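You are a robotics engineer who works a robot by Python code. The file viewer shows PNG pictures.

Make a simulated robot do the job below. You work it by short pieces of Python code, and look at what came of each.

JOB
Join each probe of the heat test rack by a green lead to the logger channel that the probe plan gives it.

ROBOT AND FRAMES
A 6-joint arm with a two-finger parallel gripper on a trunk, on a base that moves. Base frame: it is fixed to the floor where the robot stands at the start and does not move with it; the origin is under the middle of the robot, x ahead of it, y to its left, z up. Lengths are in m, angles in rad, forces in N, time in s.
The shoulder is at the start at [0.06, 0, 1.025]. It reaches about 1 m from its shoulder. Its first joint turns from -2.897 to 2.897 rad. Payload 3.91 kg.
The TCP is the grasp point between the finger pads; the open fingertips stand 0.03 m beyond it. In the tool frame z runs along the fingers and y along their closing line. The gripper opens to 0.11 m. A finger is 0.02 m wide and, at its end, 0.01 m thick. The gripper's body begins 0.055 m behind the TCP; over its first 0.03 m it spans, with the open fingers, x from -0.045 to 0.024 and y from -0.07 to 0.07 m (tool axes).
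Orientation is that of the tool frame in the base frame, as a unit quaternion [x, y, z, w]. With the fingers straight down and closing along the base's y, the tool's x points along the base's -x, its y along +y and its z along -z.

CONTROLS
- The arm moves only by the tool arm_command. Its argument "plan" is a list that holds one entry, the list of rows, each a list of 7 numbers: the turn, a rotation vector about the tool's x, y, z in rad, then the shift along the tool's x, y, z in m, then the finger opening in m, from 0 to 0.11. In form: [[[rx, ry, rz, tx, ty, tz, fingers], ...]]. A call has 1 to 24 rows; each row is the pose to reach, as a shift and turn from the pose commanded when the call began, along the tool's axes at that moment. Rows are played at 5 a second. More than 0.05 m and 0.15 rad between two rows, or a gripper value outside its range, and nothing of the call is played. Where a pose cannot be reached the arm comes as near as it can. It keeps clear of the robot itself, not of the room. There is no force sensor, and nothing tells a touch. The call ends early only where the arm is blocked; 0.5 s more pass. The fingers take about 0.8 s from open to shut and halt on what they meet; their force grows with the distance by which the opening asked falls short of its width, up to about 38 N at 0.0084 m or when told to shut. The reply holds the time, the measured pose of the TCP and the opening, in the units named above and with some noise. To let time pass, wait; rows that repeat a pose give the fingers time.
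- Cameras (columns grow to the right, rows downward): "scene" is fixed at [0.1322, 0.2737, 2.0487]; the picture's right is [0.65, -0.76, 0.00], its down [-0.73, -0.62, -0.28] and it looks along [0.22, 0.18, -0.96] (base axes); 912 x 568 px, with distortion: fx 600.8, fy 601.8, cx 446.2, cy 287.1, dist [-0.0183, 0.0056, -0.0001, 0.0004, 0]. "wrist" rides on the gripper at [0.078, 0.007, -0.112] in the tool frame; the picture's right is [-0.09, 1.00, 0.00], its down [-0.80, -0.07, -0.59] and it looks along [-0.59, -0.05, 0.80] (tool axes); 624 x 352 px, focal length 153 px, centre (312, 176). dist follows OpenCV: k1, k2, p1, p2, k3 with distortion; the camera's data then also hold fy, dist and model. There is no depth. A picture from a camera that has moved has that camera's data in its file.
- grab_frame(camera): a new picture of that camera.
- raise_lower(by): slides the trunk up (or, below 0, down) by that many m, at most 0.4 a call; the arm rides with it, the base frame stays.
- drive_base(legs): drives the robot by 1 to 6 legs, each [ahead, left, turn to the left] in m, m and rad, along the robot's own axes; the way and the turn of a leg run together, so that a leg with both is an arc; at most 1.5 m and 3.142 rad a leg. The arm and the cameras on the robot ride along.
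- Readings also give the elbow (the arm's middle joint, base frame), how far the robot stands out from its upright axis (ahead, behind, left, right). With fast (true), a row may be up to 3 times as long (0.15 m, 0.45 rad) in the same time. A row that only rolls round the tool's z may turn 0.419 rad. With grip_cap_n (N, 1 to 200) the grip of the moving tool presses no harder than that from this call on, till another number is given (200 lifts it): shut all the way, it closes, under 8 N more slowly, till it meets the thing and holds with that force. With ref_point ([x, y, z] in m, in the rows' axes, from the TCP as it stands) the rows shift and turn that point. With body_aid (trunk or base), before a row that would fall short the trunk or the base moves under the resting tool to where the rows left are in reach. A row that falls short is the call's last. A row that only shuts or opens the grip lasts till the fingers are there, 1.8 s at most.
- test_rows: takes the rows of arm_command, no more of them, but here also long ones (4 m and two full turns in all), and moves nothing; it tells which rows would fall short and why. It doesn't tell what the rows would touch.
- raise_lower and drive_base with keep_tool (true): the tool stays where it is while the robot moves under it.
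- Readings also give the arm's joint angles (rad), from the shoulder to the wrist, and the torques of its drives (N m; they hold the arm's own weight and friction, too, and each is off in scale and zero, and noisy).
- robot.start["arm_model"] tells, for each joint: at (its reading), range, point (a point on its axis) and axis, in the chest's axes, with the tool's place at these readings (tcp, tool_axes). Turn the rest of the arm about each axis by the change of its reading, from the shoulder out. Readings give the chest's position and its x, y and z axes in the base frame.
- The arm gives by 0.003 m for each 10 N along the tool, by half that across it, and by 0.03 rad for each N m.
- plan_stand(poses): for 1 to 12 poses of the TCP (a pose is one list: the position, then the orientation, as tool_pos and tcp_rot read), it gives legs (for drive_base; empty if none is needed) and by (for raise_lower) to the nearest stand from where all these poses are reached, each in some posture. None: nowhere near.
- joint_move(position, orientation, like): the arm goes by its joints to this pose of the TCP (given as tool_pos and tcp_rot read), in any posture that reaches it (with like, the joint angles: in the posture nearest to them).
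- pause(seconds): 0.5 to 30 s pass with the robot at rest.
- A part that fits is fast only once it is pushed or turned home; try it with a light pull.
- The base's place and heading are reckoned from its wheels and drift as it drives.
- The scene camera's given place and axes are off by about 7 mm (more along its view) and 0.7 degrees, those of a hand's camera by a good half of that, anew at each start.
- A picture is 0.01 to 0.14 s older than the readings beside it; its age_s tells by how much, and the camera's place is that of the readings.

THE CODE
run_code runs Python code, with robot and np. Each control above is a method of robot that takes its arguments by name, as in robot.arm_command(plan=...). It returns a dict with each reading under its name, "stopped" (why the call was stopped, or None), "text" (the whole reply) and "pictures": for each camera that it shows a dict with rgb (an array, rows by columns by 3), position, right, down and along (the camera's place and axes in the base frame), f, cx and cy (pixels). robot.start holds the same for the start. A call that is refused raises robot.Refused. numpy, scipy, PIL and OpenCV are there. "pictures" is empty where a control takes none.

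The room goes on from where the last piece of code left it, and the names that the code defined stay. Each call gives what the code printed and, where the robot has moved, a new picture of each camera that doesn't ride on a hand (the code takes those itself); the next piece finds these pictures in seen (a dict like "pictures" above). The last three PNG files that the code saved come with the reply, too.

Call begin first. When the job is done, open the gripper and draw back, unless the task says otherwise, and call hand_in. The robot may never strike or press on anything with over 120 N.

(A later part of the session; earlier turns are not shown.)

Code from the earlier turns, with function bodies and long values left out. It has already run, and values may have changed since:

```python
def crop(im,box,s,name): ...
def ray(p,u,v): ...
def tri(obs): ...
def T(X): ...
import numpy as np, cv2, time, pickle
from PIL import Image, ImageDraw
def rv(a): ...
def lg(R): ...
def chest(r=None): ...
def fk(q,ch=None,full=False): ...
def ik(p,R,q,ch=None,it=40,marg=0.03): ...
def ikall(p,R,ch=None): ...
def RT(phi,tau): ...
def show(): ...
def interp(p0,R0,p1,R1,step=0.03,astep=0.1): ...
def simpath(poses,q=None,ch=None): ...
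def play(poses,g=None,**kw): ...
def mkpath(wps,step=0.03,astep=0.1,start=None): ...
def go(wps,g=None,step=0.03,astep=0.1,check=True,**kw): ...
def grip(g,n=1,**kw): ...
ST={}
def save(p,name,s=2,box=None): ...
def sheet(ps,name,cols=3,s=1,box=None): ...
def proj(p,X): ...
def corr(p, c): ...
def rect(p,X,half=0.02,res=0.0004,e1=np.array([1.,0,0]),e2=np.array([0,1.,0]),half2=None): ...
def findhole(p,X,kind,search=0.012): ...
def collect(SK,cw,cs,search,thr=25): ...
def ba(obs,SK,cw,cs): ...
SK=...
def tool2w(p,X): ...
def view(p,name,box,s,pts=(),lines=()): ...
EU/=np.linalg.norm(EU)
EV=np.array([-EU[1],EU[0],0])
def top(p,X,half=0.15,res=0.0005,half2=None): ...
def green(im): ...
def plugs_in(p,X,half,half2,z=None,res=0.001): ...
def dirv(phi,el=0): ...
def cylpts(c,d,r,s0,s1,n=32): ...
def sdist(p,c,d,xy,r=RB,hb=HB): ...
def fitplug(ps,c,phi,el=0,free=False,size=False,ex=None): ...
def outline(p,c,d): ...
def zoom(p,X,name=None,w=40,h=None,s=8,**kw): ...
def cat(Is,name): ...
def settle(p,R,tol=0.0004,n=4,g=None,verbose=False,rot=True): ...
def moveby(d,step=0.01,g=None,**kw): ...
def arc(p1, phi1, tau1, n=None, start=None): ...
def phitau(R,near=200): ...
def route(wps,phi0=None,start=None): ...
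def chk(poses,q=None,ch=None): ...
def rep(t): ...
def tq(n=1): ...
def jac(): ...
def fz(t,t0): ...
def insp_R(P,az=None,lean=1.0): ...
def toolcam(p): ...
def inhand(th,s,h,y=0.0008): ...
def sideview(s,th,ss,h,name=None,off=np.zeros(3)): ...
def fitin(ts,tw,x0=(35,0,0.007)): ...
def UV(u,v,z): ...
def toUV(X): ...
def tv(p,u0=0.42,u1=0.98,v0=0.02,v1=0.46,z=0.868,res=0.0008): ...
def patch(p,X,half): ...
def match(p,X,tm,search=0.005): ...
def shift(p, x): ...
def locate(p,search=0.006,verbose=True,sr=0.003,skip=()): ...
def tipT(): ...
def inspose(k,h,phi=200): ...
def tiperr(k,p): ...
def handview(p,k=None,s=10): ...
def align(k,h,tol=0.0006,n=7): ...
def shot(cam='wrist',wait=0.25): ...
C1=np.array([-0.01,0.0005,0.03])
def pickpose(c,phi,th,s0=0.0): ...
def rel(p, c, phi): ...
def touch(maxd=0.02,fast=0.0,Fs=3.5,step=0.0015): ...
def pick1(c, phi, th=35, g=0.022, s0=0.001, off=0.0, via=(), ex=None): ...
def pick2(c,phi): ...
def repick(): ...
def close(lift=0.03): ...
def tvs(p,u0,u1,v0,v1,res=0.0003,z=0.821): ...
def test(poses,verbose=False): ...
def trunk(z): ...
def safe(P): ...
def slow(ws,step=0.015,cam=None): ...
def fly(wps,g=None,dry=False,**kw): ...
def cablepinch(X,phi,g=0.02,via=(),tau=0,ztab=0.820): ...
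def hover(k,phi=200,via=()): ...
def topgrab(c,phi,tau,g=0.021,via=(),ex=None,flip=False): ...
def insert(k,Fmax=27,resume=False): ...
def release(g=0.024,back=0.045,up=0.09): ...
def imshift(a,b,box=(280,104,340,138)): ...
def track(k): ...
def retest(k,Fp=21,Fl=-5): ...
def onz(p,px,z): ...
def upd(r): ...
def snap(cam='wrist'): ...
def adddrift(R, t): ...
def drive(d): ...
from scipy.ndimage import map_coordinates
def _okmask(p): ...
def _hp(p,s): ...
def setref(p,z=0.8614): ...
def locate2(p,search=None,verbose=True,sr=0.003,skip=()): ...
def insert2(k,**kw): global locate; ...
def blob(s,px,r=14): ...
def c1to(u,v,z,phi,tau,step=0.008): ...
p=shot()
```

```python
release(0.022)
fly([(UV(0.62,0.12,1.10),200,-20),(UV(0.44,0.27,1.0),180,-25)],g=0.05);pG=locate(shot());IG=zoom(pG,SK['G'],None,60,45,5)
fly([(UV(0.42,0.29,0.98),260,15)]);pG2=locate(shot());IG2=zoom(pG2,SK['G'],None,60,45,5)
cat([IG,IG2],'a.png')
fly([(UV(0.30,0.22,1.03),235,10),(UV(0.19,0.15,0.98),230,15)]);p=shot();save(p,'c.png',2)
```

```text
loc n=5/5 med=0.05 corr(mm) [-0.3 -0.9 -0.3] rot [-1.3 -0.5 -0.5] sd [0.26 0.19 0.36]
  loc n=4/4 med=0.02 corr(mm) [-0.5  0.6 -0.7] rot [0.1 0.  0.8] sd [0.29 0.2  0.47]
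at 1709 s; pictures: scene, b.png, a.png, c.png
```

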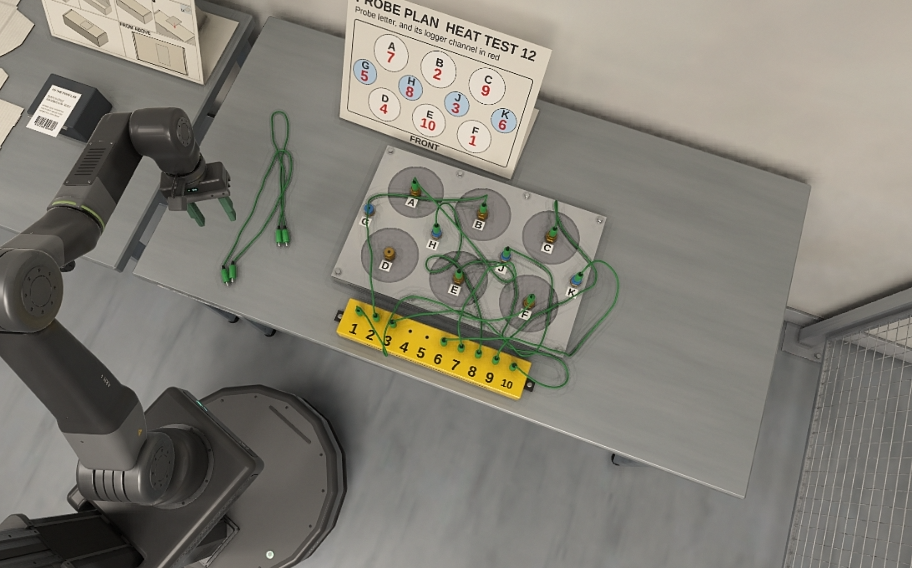

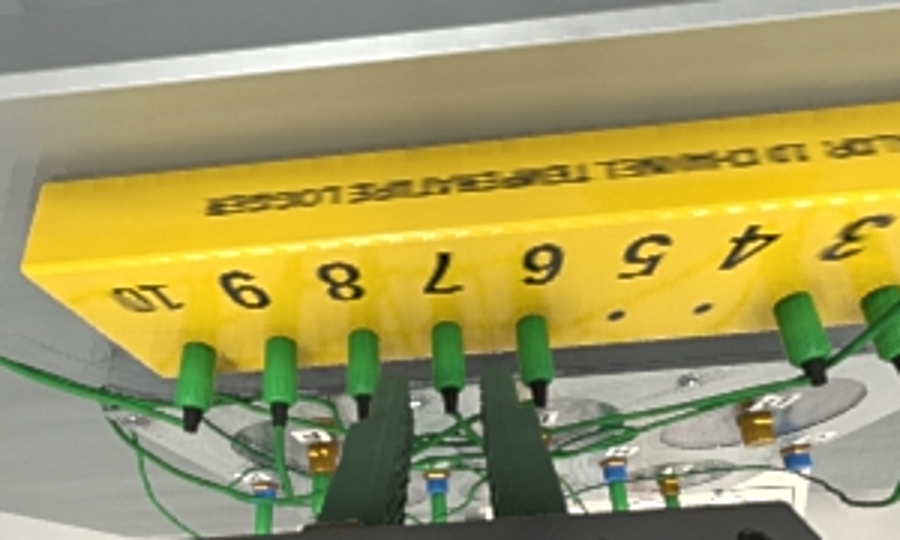

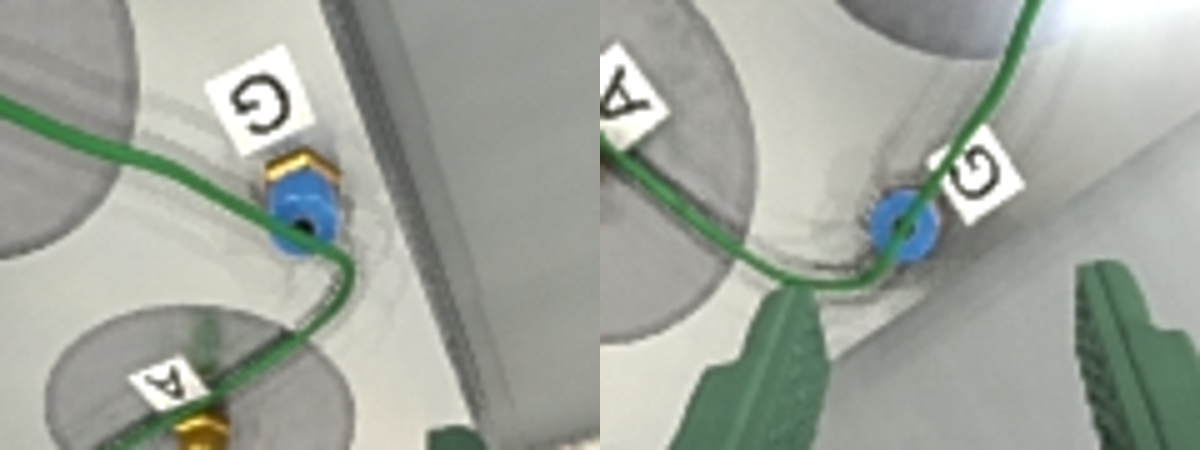

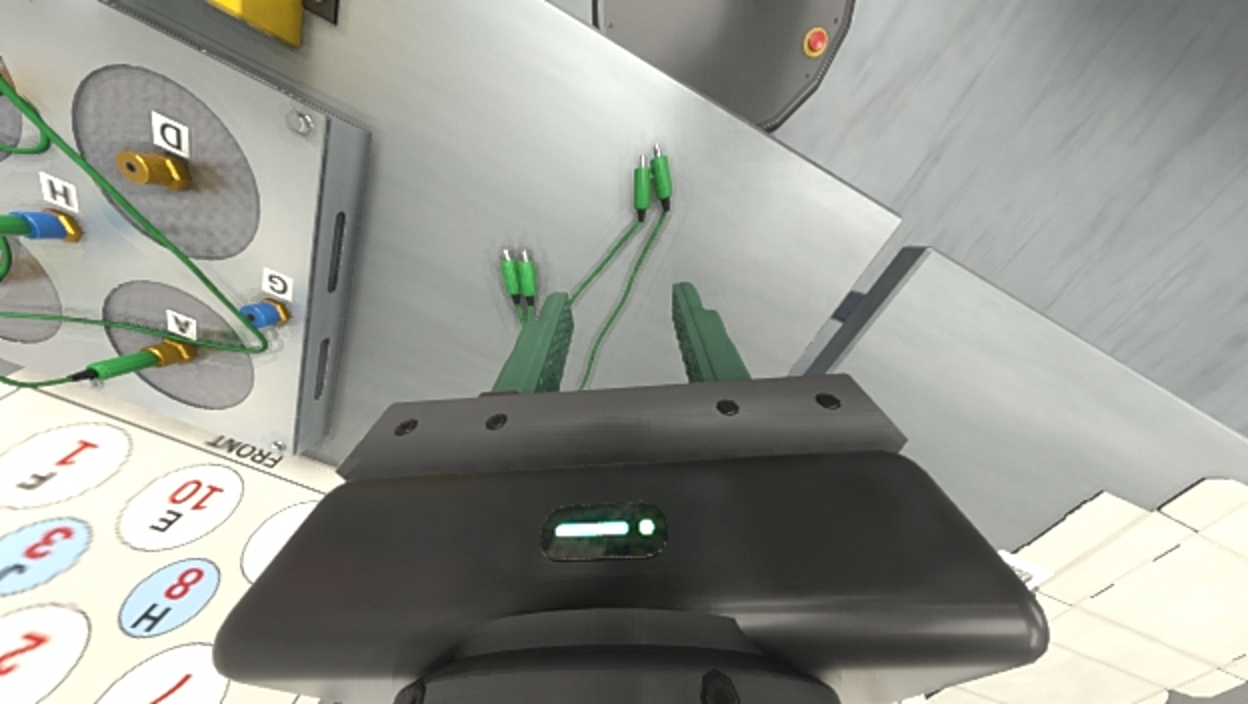

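```python
def gval(q,X):
    uv=np.atleast_2d(proj(q,X));return map_coordinates(green(q['rgb']).astype(np.float32),[uv[:,1],uv[:,0]],order=1)
for v in (0.30,0.27,0.26,0.25,0.23,0.215):
    U,Z=np.meshgrid(np.arange(0.425,0.51,0.0005),np.arange(0.862,0.94,0.0005));X=np.array([UV(u,v,z) for u,z in zip(U.ravel(),Z.ravel())])
    sc=np.minimum(np.minimum(gval(pG,X),gval(pG2,X)),gval(p,X));i=sc.argmax();print(v,toUV(X[i]),sc[i])
```

```text
0.3 [0.4375 0.3    0.8825] 0.3066956
0.27 [0.4495 0.27   0.8955] 0.31712246
0.26 [0.453 0.26  0.9  ] 0.31019294
0.25 [0.4565 0.25   0.904 ] 0.32777143
0.23 [0.469  0.23   0.9125] 0.32901227
0.215 [0.477 0.215 0.918] 0.34879258
at 1709 s; pictures: none, as the robot has not moved
```

```python
Xc=UV(0.4525,0.262,0.899);R=RT(219,0);T=Xc+[0,0,0.03-0.008]
fly([(UV(0.35,0.22,1.03),219,0),(T+[0,0,0.06],219,0),(T+[0,0,0.025],219,0)],g=0.02)
p=locate(shot());d=T-p['tp'];print(d*1000);go([(ST['pc']+d,None)],step=0.005);p0=shot()
grip(0.0,1);grip(0.0,2);print(ST['r']['width'])
moveby(0.03*EU+0.006*EV+[0,0,0.002],step=0.005);moveby([0,0,-0.024],step=0.005);p1=shot()
grip(0.02,4);moveby([0,0,0.08],step=0.012);upd(robot.pause(seconds=1));pG=locate(shot())
cat([view(q,None,(232,40,392,200),3) for q in (p0,p1,pG)],'a.png')
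```

```text
loc n=5/5 med=0.03 corr(mm) [ 1.4 -1.1 -1.5] rot [-1.5 -0.9 -0.3] sd [0.12 0.11 0.33]
[  0.8386   0.9667 -23.0099]
0.0018
  loc n=4/4 med=0.01 corr(mm) [ 0.9 -0.4 -1.6] rot [ 0.1 -0.   0.8] sd [0.16 0.15 0.64]
at 1723 s; pictures: scene, a.png
```

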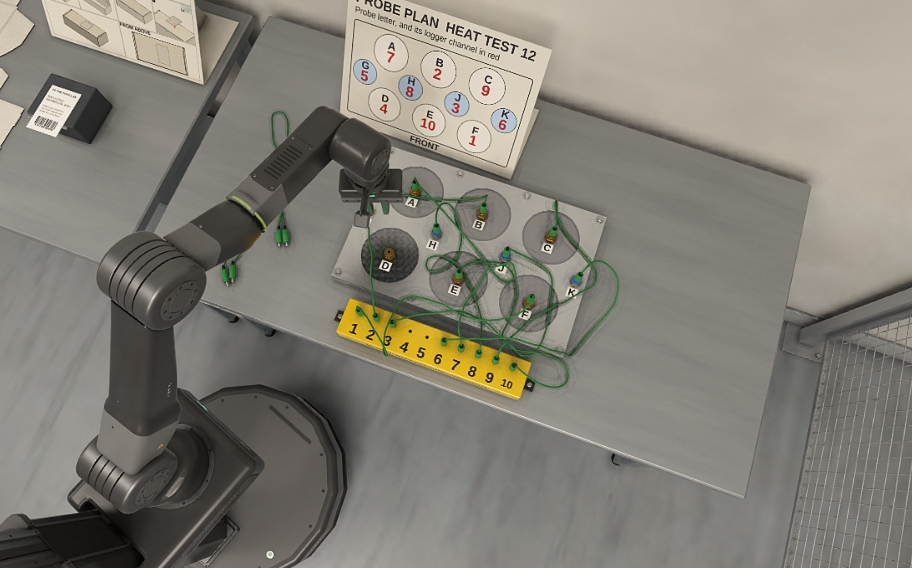

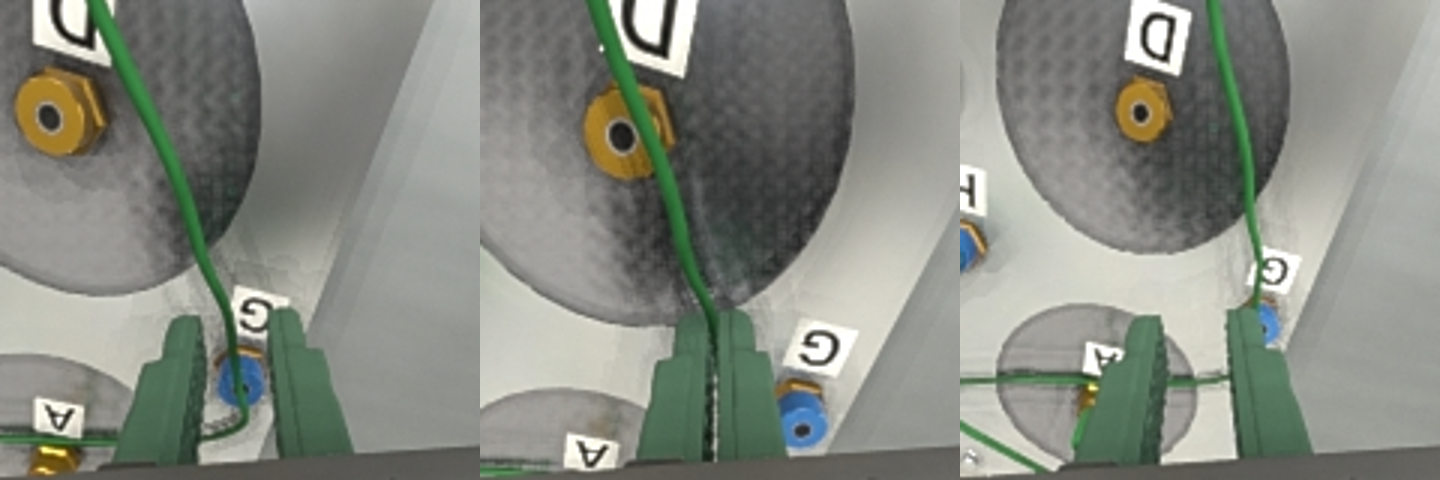

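```python
fly([(UV(0.44,0.29,1.0),200,-15)],g=0.06);pG=locate(shot());IG=zoom(pG,SK['G'],None,50,40,6)
fly([(UV(0.42,0.29,0.98),260,15)]);pG2=locate(shot());IG2=zoom(pG2,SK['G'],None,50,40,6)
cat([IG,IG2],'a.png')
for v in (0.31,0.30,0.29,0.28,0.26,0.23,0.215):
    U,Z=np.meshgrid(np.arange(0.425,0.51,0.0005),np.arange(0.862,0.94,0.0005));X=np.array([UV(u,v,z) for u,z in zip(U.ravel(),Z.ravel())])
    sc=np.minimum(gval(pG,X),gval(pG2,X));i=sc.argmax();print(v,toUV(X[i]),sc[i])
```

```text
loc n=4/4 med=0.02 corr(mm) [-0.1  0.1 -1.4] rot [0.3 0.4 1.2] sd [0.22 0.23 0.37]
  loc n=4/4 med=0.03 corr(mm) [ 0.  -0.6 -1.2] rot [-0.2 -0.4  0.8] sd [0.29 0.2  0.47]
0.31 [0.439  0.31   0.8725] 0.2941306
0.3 [0.4415 0.3    0.882 ] 0.32364145
0.29 [0.4435 0.29   0.8855] 0.36743557
0.28 [0.45   0.28   0.8905] 0.33468646
0.26 [0.4565 0.26   0.896 ] 0.36014926
0.23 [0.4715 0.23   0.909 ] 0.3459332
0.215 [0.4785 0.215  0.9125] 0.35744107
at 1727 s; pictures: scene, a.png
```

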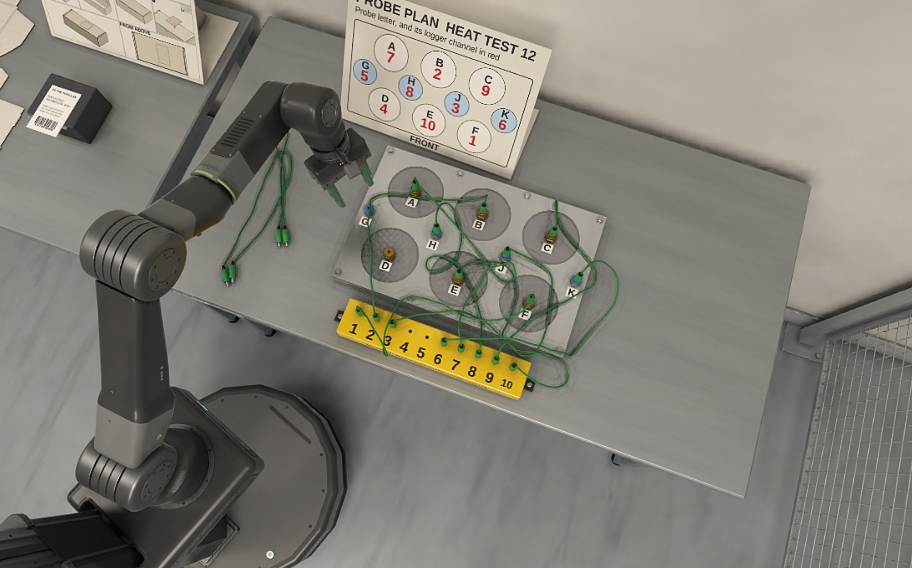

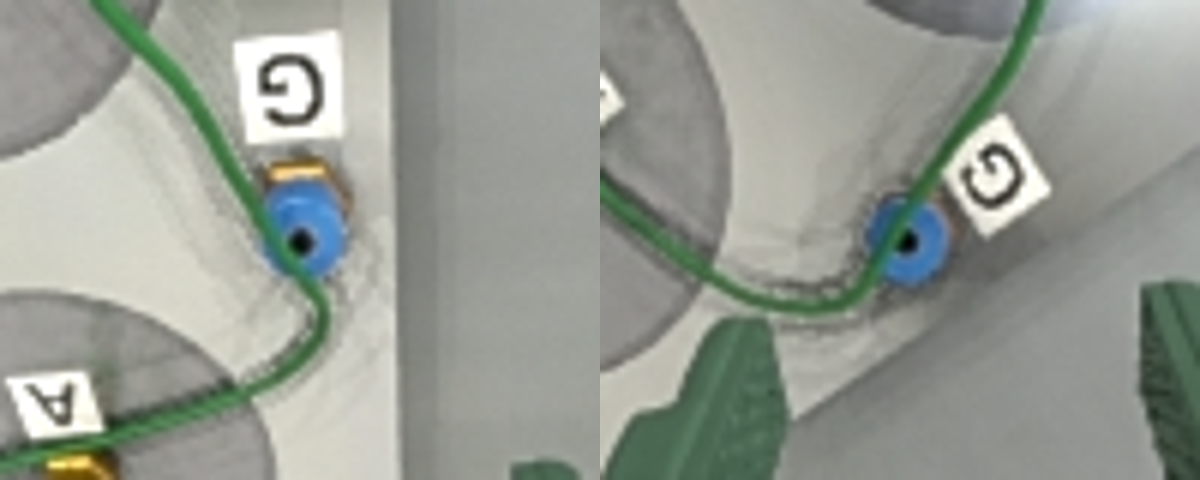

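```python
Xc=UV(0.4545,0.266,0.8945);T=Xc+[0,0,0.03-0.006]
fly([(T+[0,0,0.06],219,0),(T+[0,0,0.025],219,0)],g=0.018)
p=locate(shot());d=T-p['tp'];go([(ST['pc']+d,None)],step=0.005)
grip(0.0,1);grip(0.0,2);print(ST['r']['width'])
moveby(0.02*EU+[0,0,0.002],step=0.005);moveby(0.05*EU+0.01*EV+[0,0,-0.015],step=0.005);upd(robot.pause(seconds=3));p0=shot();s0=shot('scene')
moveby(-0.045*EU-0.008*EV+[0,0,-0.009],step=0.004);p1=shot();print(toUV(ST['p']))
for g in (0.005,0.009,0.013,0.018): grip(g,3)
p2=shot()
moveby([0,0,0.08],step=0.008)
fly([(UV(0.44,0.29,1.0),200,-15)],g=0.06);pG=locate(shot())
cat([view(q,None,(232,40,392,200),2.5) for q in (p0,p1,p2)]+[zoom(pG,SK['G'],None,40,40,5)],'a.png')
```

```text
loc n=5/5 med=0.03 corr(mm) [ 0.4 -1.  -1.1] rot [-1.7 -0.6  0.3] sd [0.12 0.1  0.32]
0.0023
[0.4787 0.2682 0.898 ]
  loc n=5/5 med=0.05 corr(mm) [ 0.5 -0.1 -1.5] rot [ 1.  -0.6  1.1] sd [0.21 0.2  0.28]
at 1750 s; pictures: scene, a.png
```

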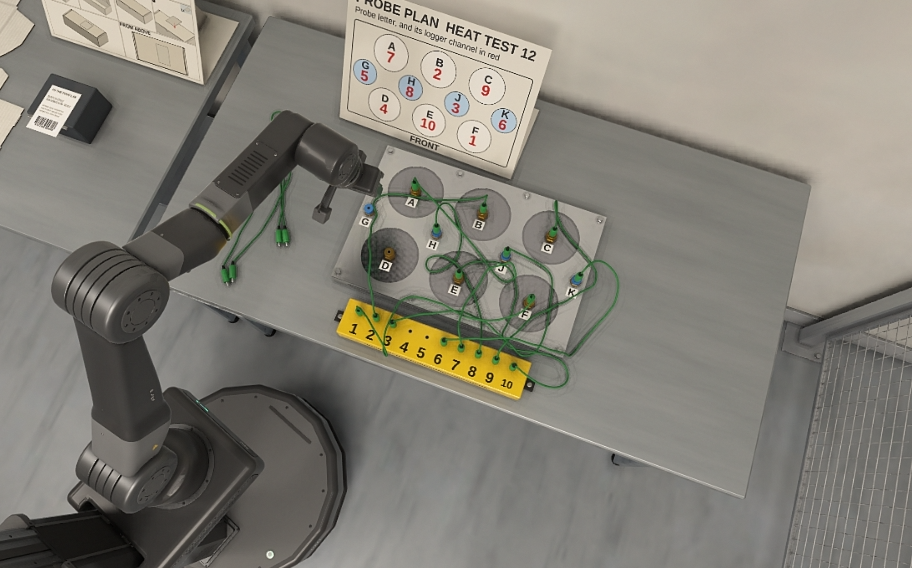

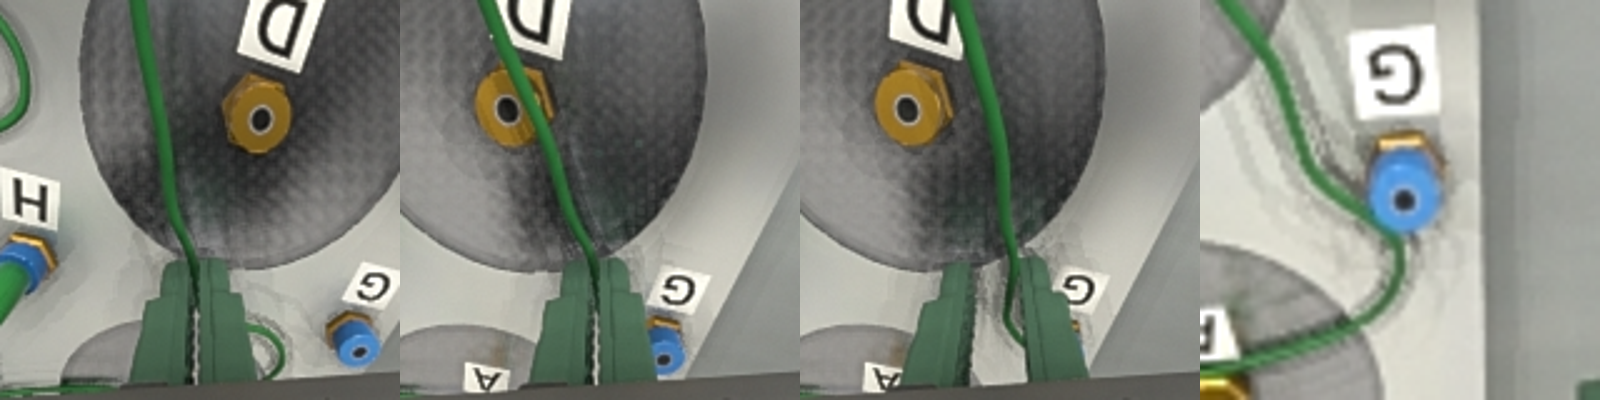

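```python
fly([(UV(0.30,0.22,1.02),215,5),(UV(0.19,0.13,0.95),215,20)]);p=shot()
Image.fromarray(tv(p,0.10,0.32,0.02,0.24,0.823,0.00025)).save('a.png');save(p,'b.png',2)
print([(toUV(c),round(f),a) for c,f,a in plugs_in(p,UV(0.24,0.13,0),0.09,0.1)])
```

```text
[(array([0.2056, 0.0678, 0.826 ]), -174, np.float64(719.0))]
at 1753 s; pictures: scene, a.png, b.png
```

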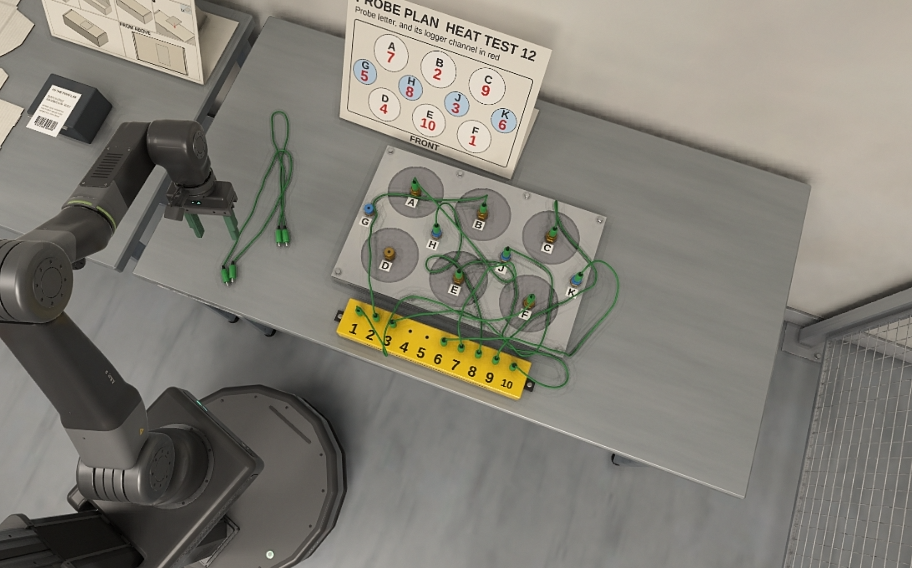

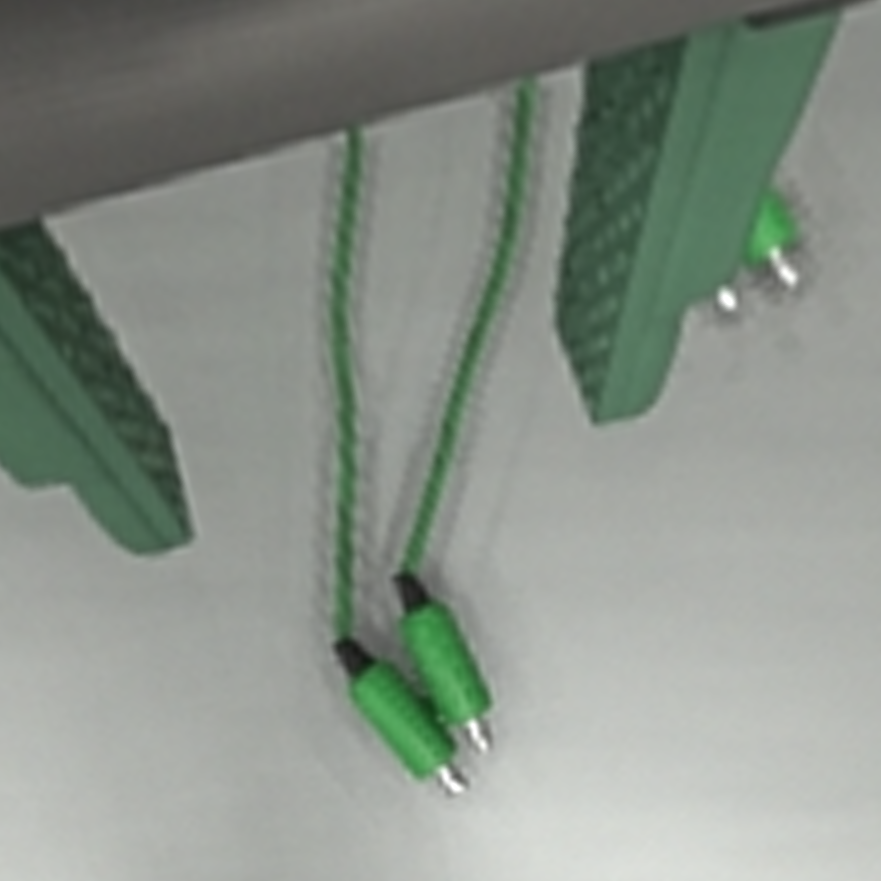

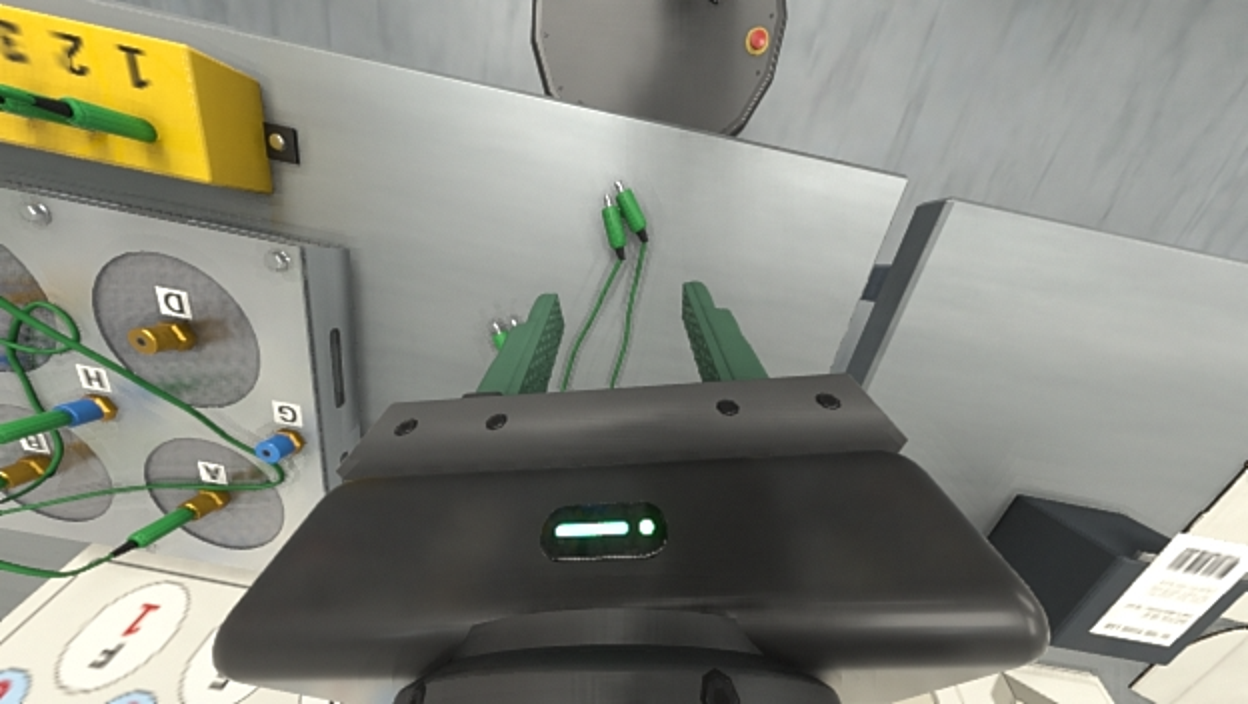

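```python
def pinchat(u,v,phi,tau=25,g=0.014,via=()):
    pk,Rk=pickpose(UV(u,v,0.8278),phi,90-tau)
    fly(list(via)+[(pk+[0,0,0.06],phi,tau),(pk+[0,0,0.025],phi,tau)],g=g);grip(g,2)
    p=shot();d=pk-p['tp'];d[2]=0;moveby(d+[0,0,-0.009],step=0.005)
    p=shot();c1=p['tp']+p['tR']@C1;print(toUV(c1));X=c1*[1,1,0]+[0,0,0.823]
    L=[np.array([X-0.01*dirv(phi),X+0.01*dirv(phi)]),np.array([X-g/2*dirv(phi+90),X+g/2*dirv(phi+90)])]
    view(p,'a.png',(252,70,372,200),6,lines=L);return c1
def pinchclose():
    z=(ST['p']+ST['R']@C1)[2];moveby([0,0,0.8218-z],step=0.004);grip(0.0,1);grip(0.0,2);print(ST['r']['width'],toUV(ST['p']+ST['R']@C1))
pinchat(0.186,0.135,201)
```

```text
[0.1868 0.1371 0.8354]
at 1756 s; pictures: scene, a.png
```

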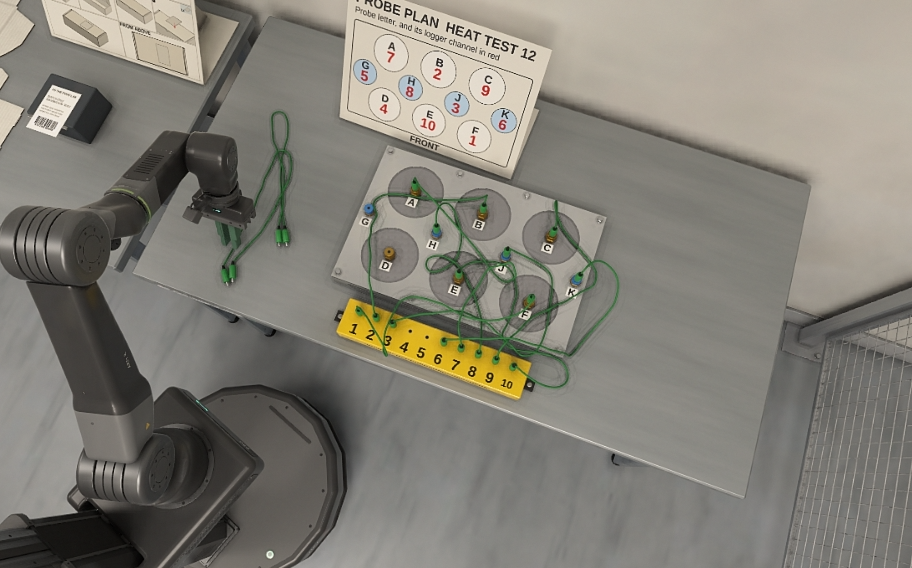

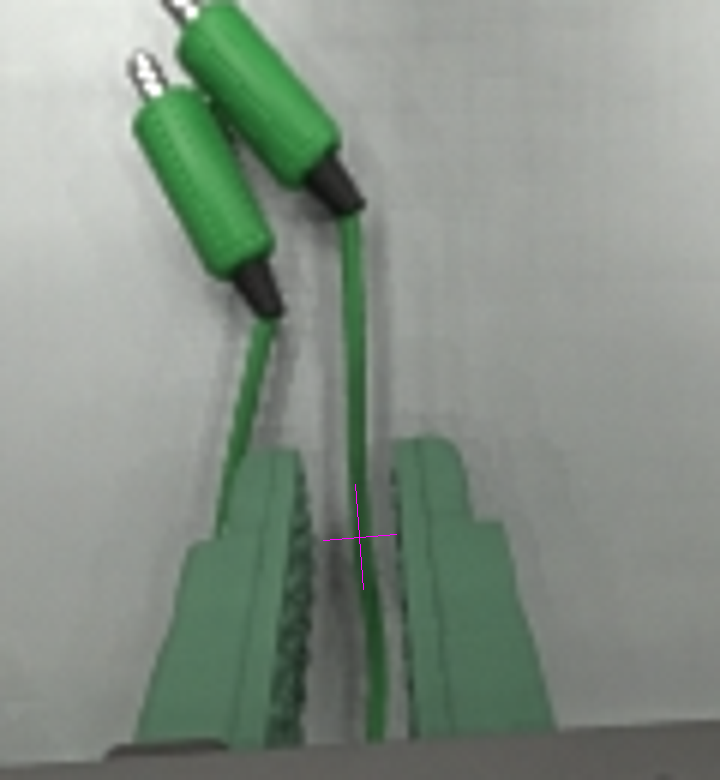

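```python
pinchclose()
c1to(0.165,0.14,0.824,205,25,0.005);c1to(0.115,0.175,0.824,220,25,0.006);p0=shot()
grip(0.016,4);moveby([0,0,0.07],step=0.012);upd(robot.pause(seconds=1.5));p=shot();save(p,'a.png',2)
pl=plugs_in(p,UV(0.17,0.11,0),0.09,0.08);print([(toUV(c),round(f),a) for c,f,a in pl])
```

```text
0.0013 [0.1873 0.1357 0.8212]
[(array([0.1522, 0.1034, 0.826 ]), -113, np.float64(348.00000000000006)), (array([0.2119, 0.0722, 0.826 ]), -135, np.float64(361.0))]
at 1767 s; pictures: scene, a.png
```

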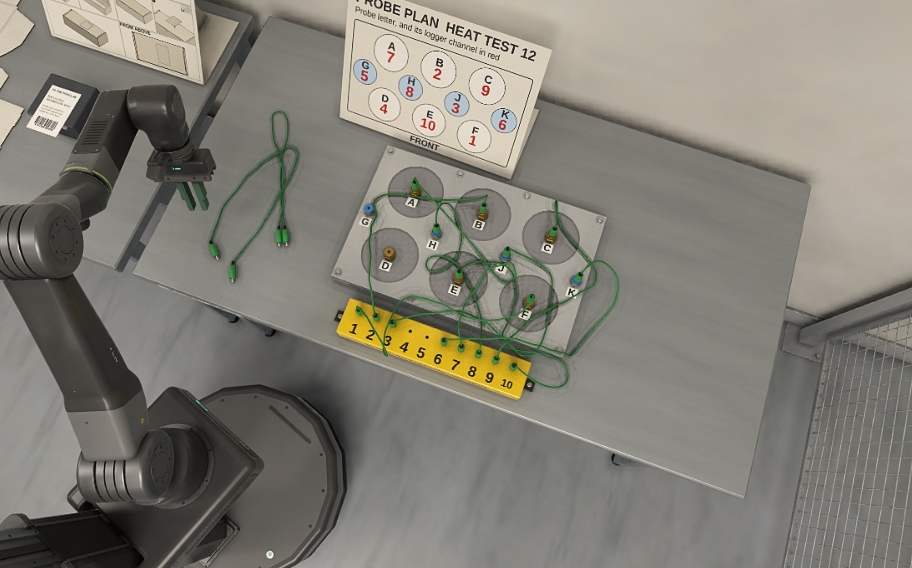

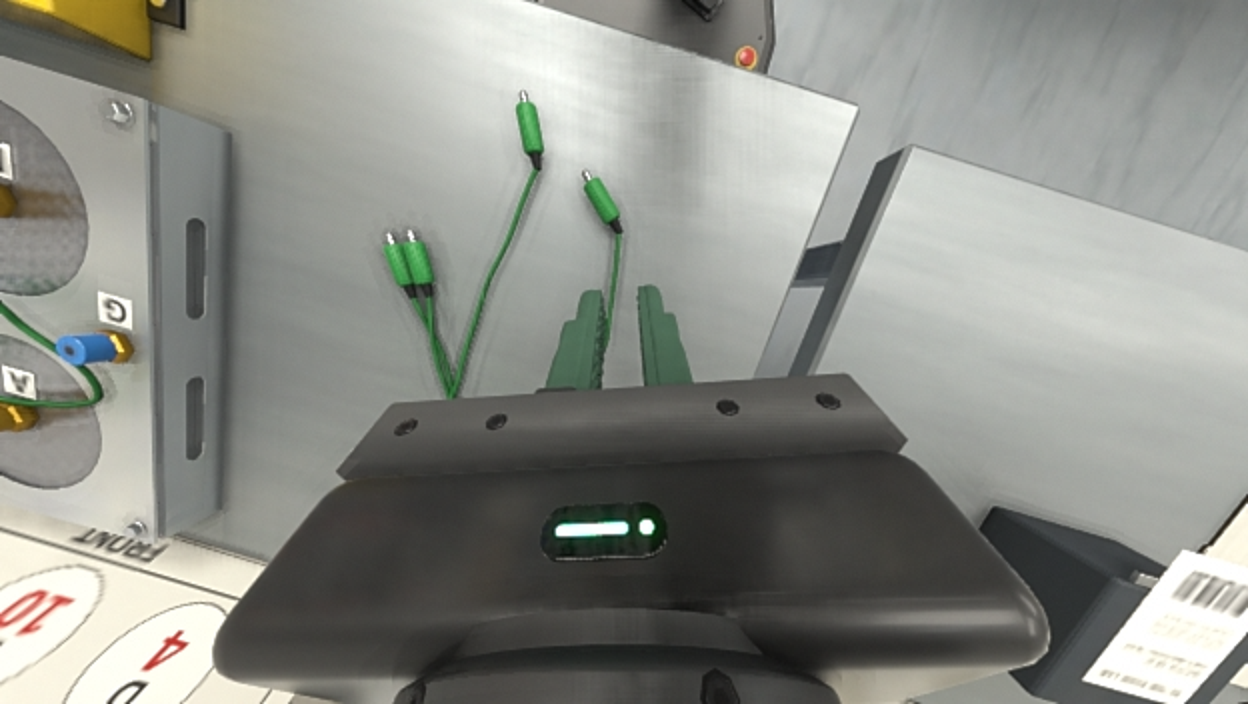

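```python
c,f,_,e=fitplug([p],pl[1][0],pl[1][1]);f%=360;print(toUV(c),f,e)
trunk(1.02)
pick1(c,f,th=37,g=0.022)
```

```text
[0.2111 0.0738 0.826 ] 224.64121532092554 0.11703591684111445
trunk 1.0191937171640295 q [-0.737  0.918  1.119  0.014  1.545  0.028]
  seen [0.1444 0.8701 0.826 ] 224.3 rms 0.16 moved [0.1 1.2 0. ]
  touch [0.3, 0.4, 0.7, 0.2, 2.8, 5.3] c1z 0.8208
  at touch: along,side,up [0.8 0.6 7.8] dphi 0.2 rms 0.22
at 1778 s; pictures: scene, a.png
```

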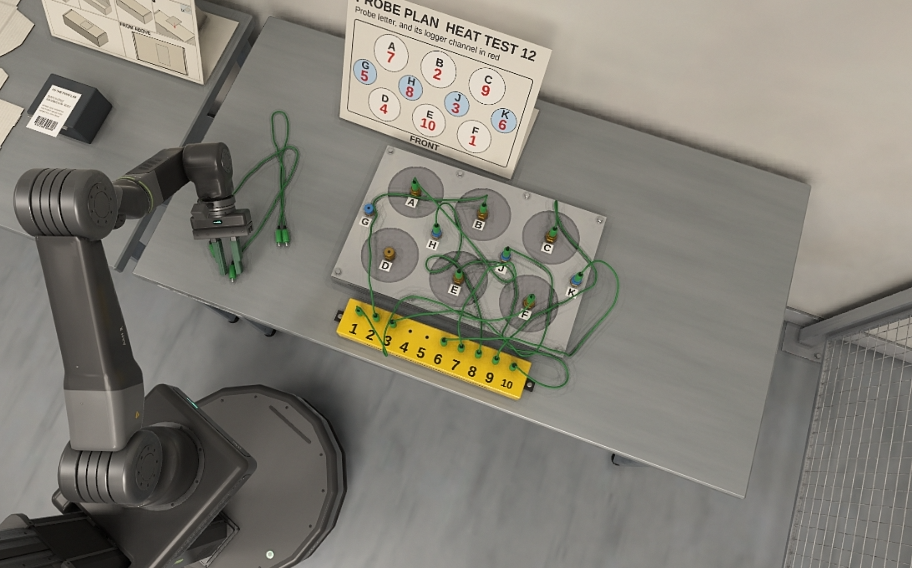

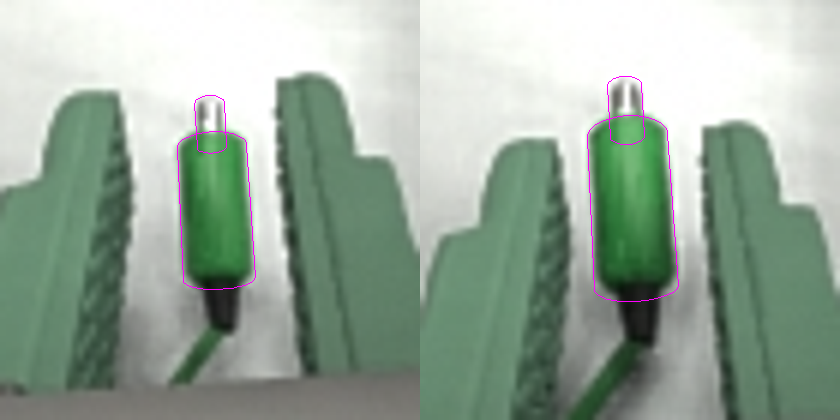

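```python
close()
slow([(0.22,0.13,0.94,220,35),(0.27,0.19,1.02,210,10),(0.36,0.25,1.03,190,-20),(0.42,0.27,1.0,180,-35)],0.015)
s=shot('scene');p=shot();save(p,'a.png',2)
```

```text
width 0.0121 0.0121 {'th': np.float64(36.874159045308076), 's': np.float64(0.0008235378746793769), 'h': 0.0078, 'y': 0.0005}
at 1789 s; pictures: scene, b.png, a.png
```

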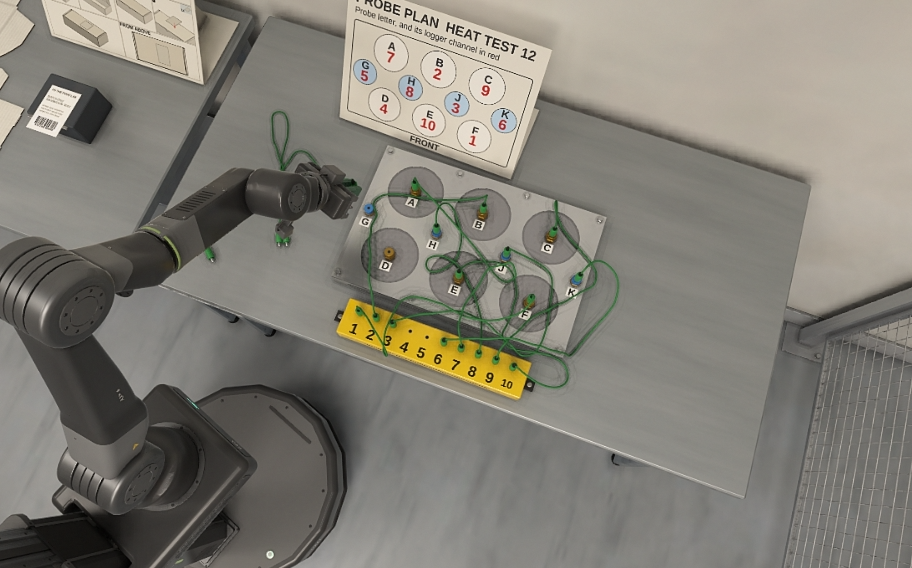

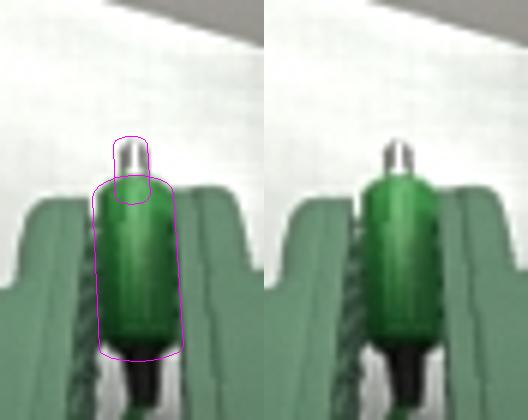

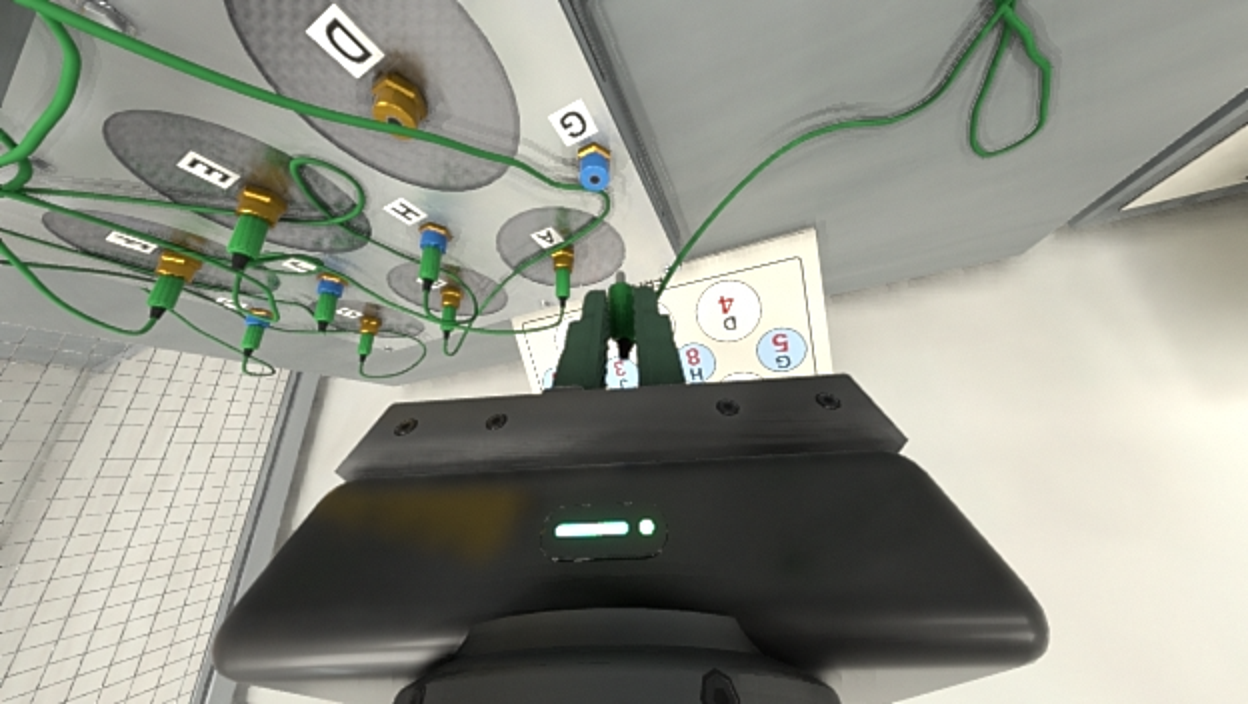

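```python
trunk(0.92);hover('G',phi=175)
```

```text
trunk 0.9222937171640295 q [-0.218  0.522  1.374 -0.201  0.656  0.342]
  loc n=6/6 med=0.06 corr(mm) [ 1.  -0.4 -1.2] rot [ 0.8 -1.   0.2] sd [0.14 0.1  0.14]
[-1.3819 -1.8471 10.4807]
at 1793 s; pictures: scene, c.png
```

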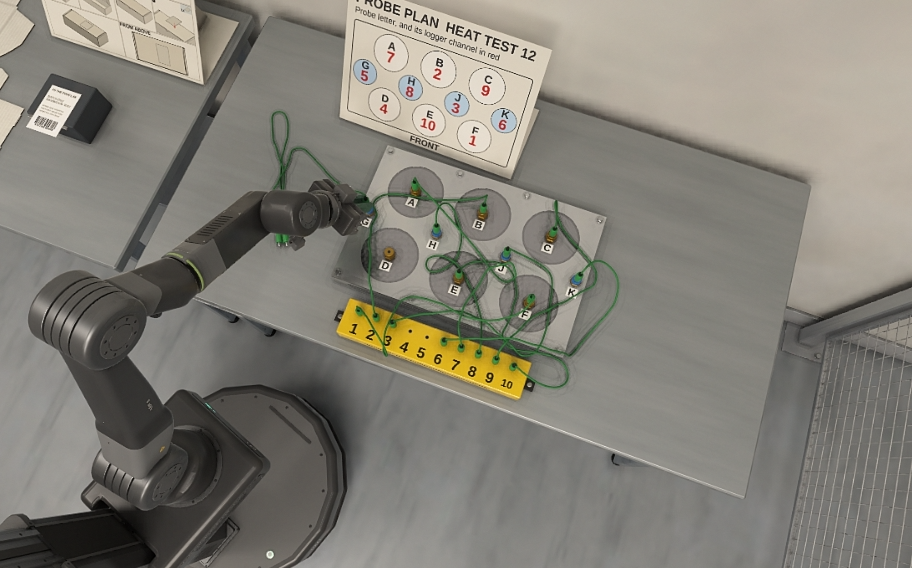

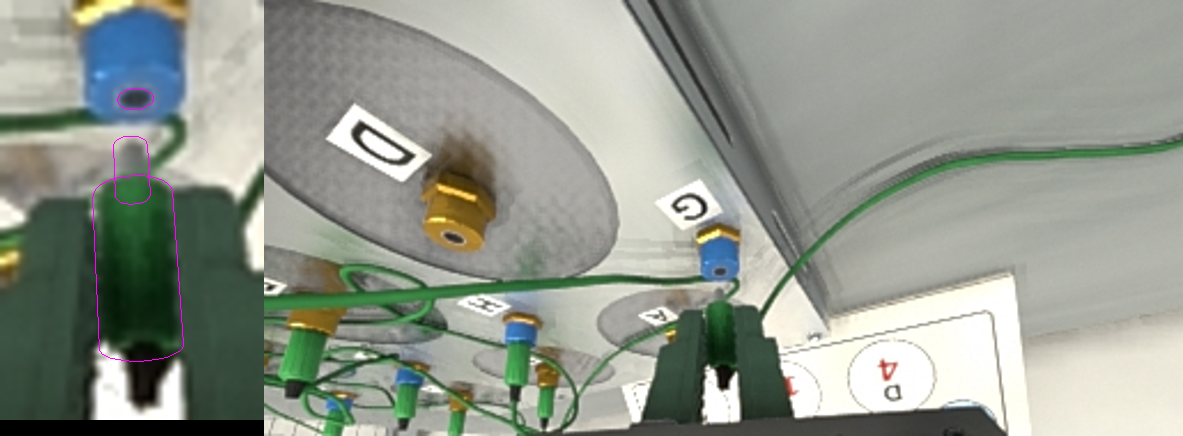

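```python
insert('G')
```

```text
loc n=6/6 med=0.06 corr(mm) [ 1.  -0.4 -1.2] rot [ 0.8 -0.8  0.2] sd [0.14 0.1  0.14]
  align [-1.4 -1.8 10.5]
  align [-0.3  1.   3.4]
  align [0.3 0.6 3.7]
  align [0.3 0.6 3.7]
  align [0.6 0.1 3.9]
  align [0.3 0.3 2.9]
  push [(-0.0, 0.6, 1.0, -0.0), (-0.2, 0.2, -0.4, 2.6), (-0.2, 0.2, -1.8, 4.7), (-0.2, 0.2, -2.9, 7.0), (-0.2, 0.2, -4.2, 9.8), (-0.2, 0.2, -4.8, 12.2), (-0.2, 0.2, -5.4, 13.9), (-0.1, 0.1, -9.0, 11.2), (-0.1, 0.2, -9.5, 13.1), (-0.1, 0.2, -9.5, 16.8)]
  pull [8.3, 6.4, 3.2, 0.3, -3.2] tip [-0.2  0.1 -9.5]
at 1812 s; pictures: scene, c.png
```

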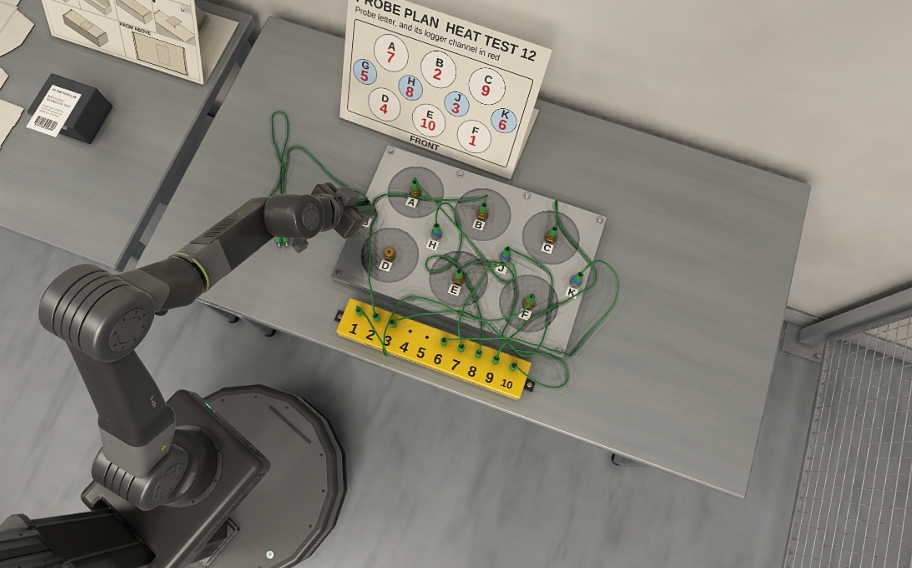

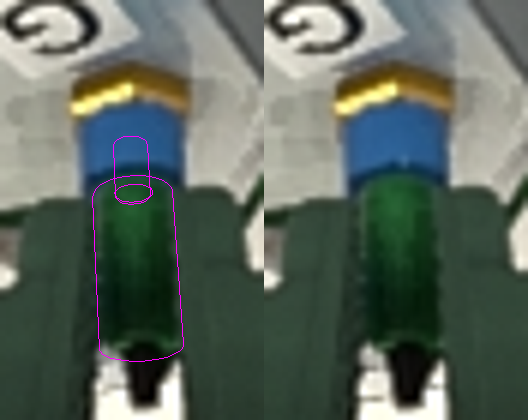

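```python
release(0.022)
fly([(UV(0.30,0.22,1.04),200,0)]);trunk(1.02)
fly([(UV(0.16,0.16,0.98),235,20)],g=0.05);p=shot();save(p,'a.png',2)
pl=plugs_in(p,UV(0.17,0.11,0),0.08,0.1);print([(toUV(c),round(f),a) for c,f,a in pl])
```

```text
trunk 1.0185937171640296 q [-0.384  0.637  1.227 -0.005  1.274  0.04 ]
[(array([0.1493, 0.1057, 0.826 ]), -111, np.float64(341.00000000000006))]
at 1822 s; pictures: scene, b.png, a.png
```

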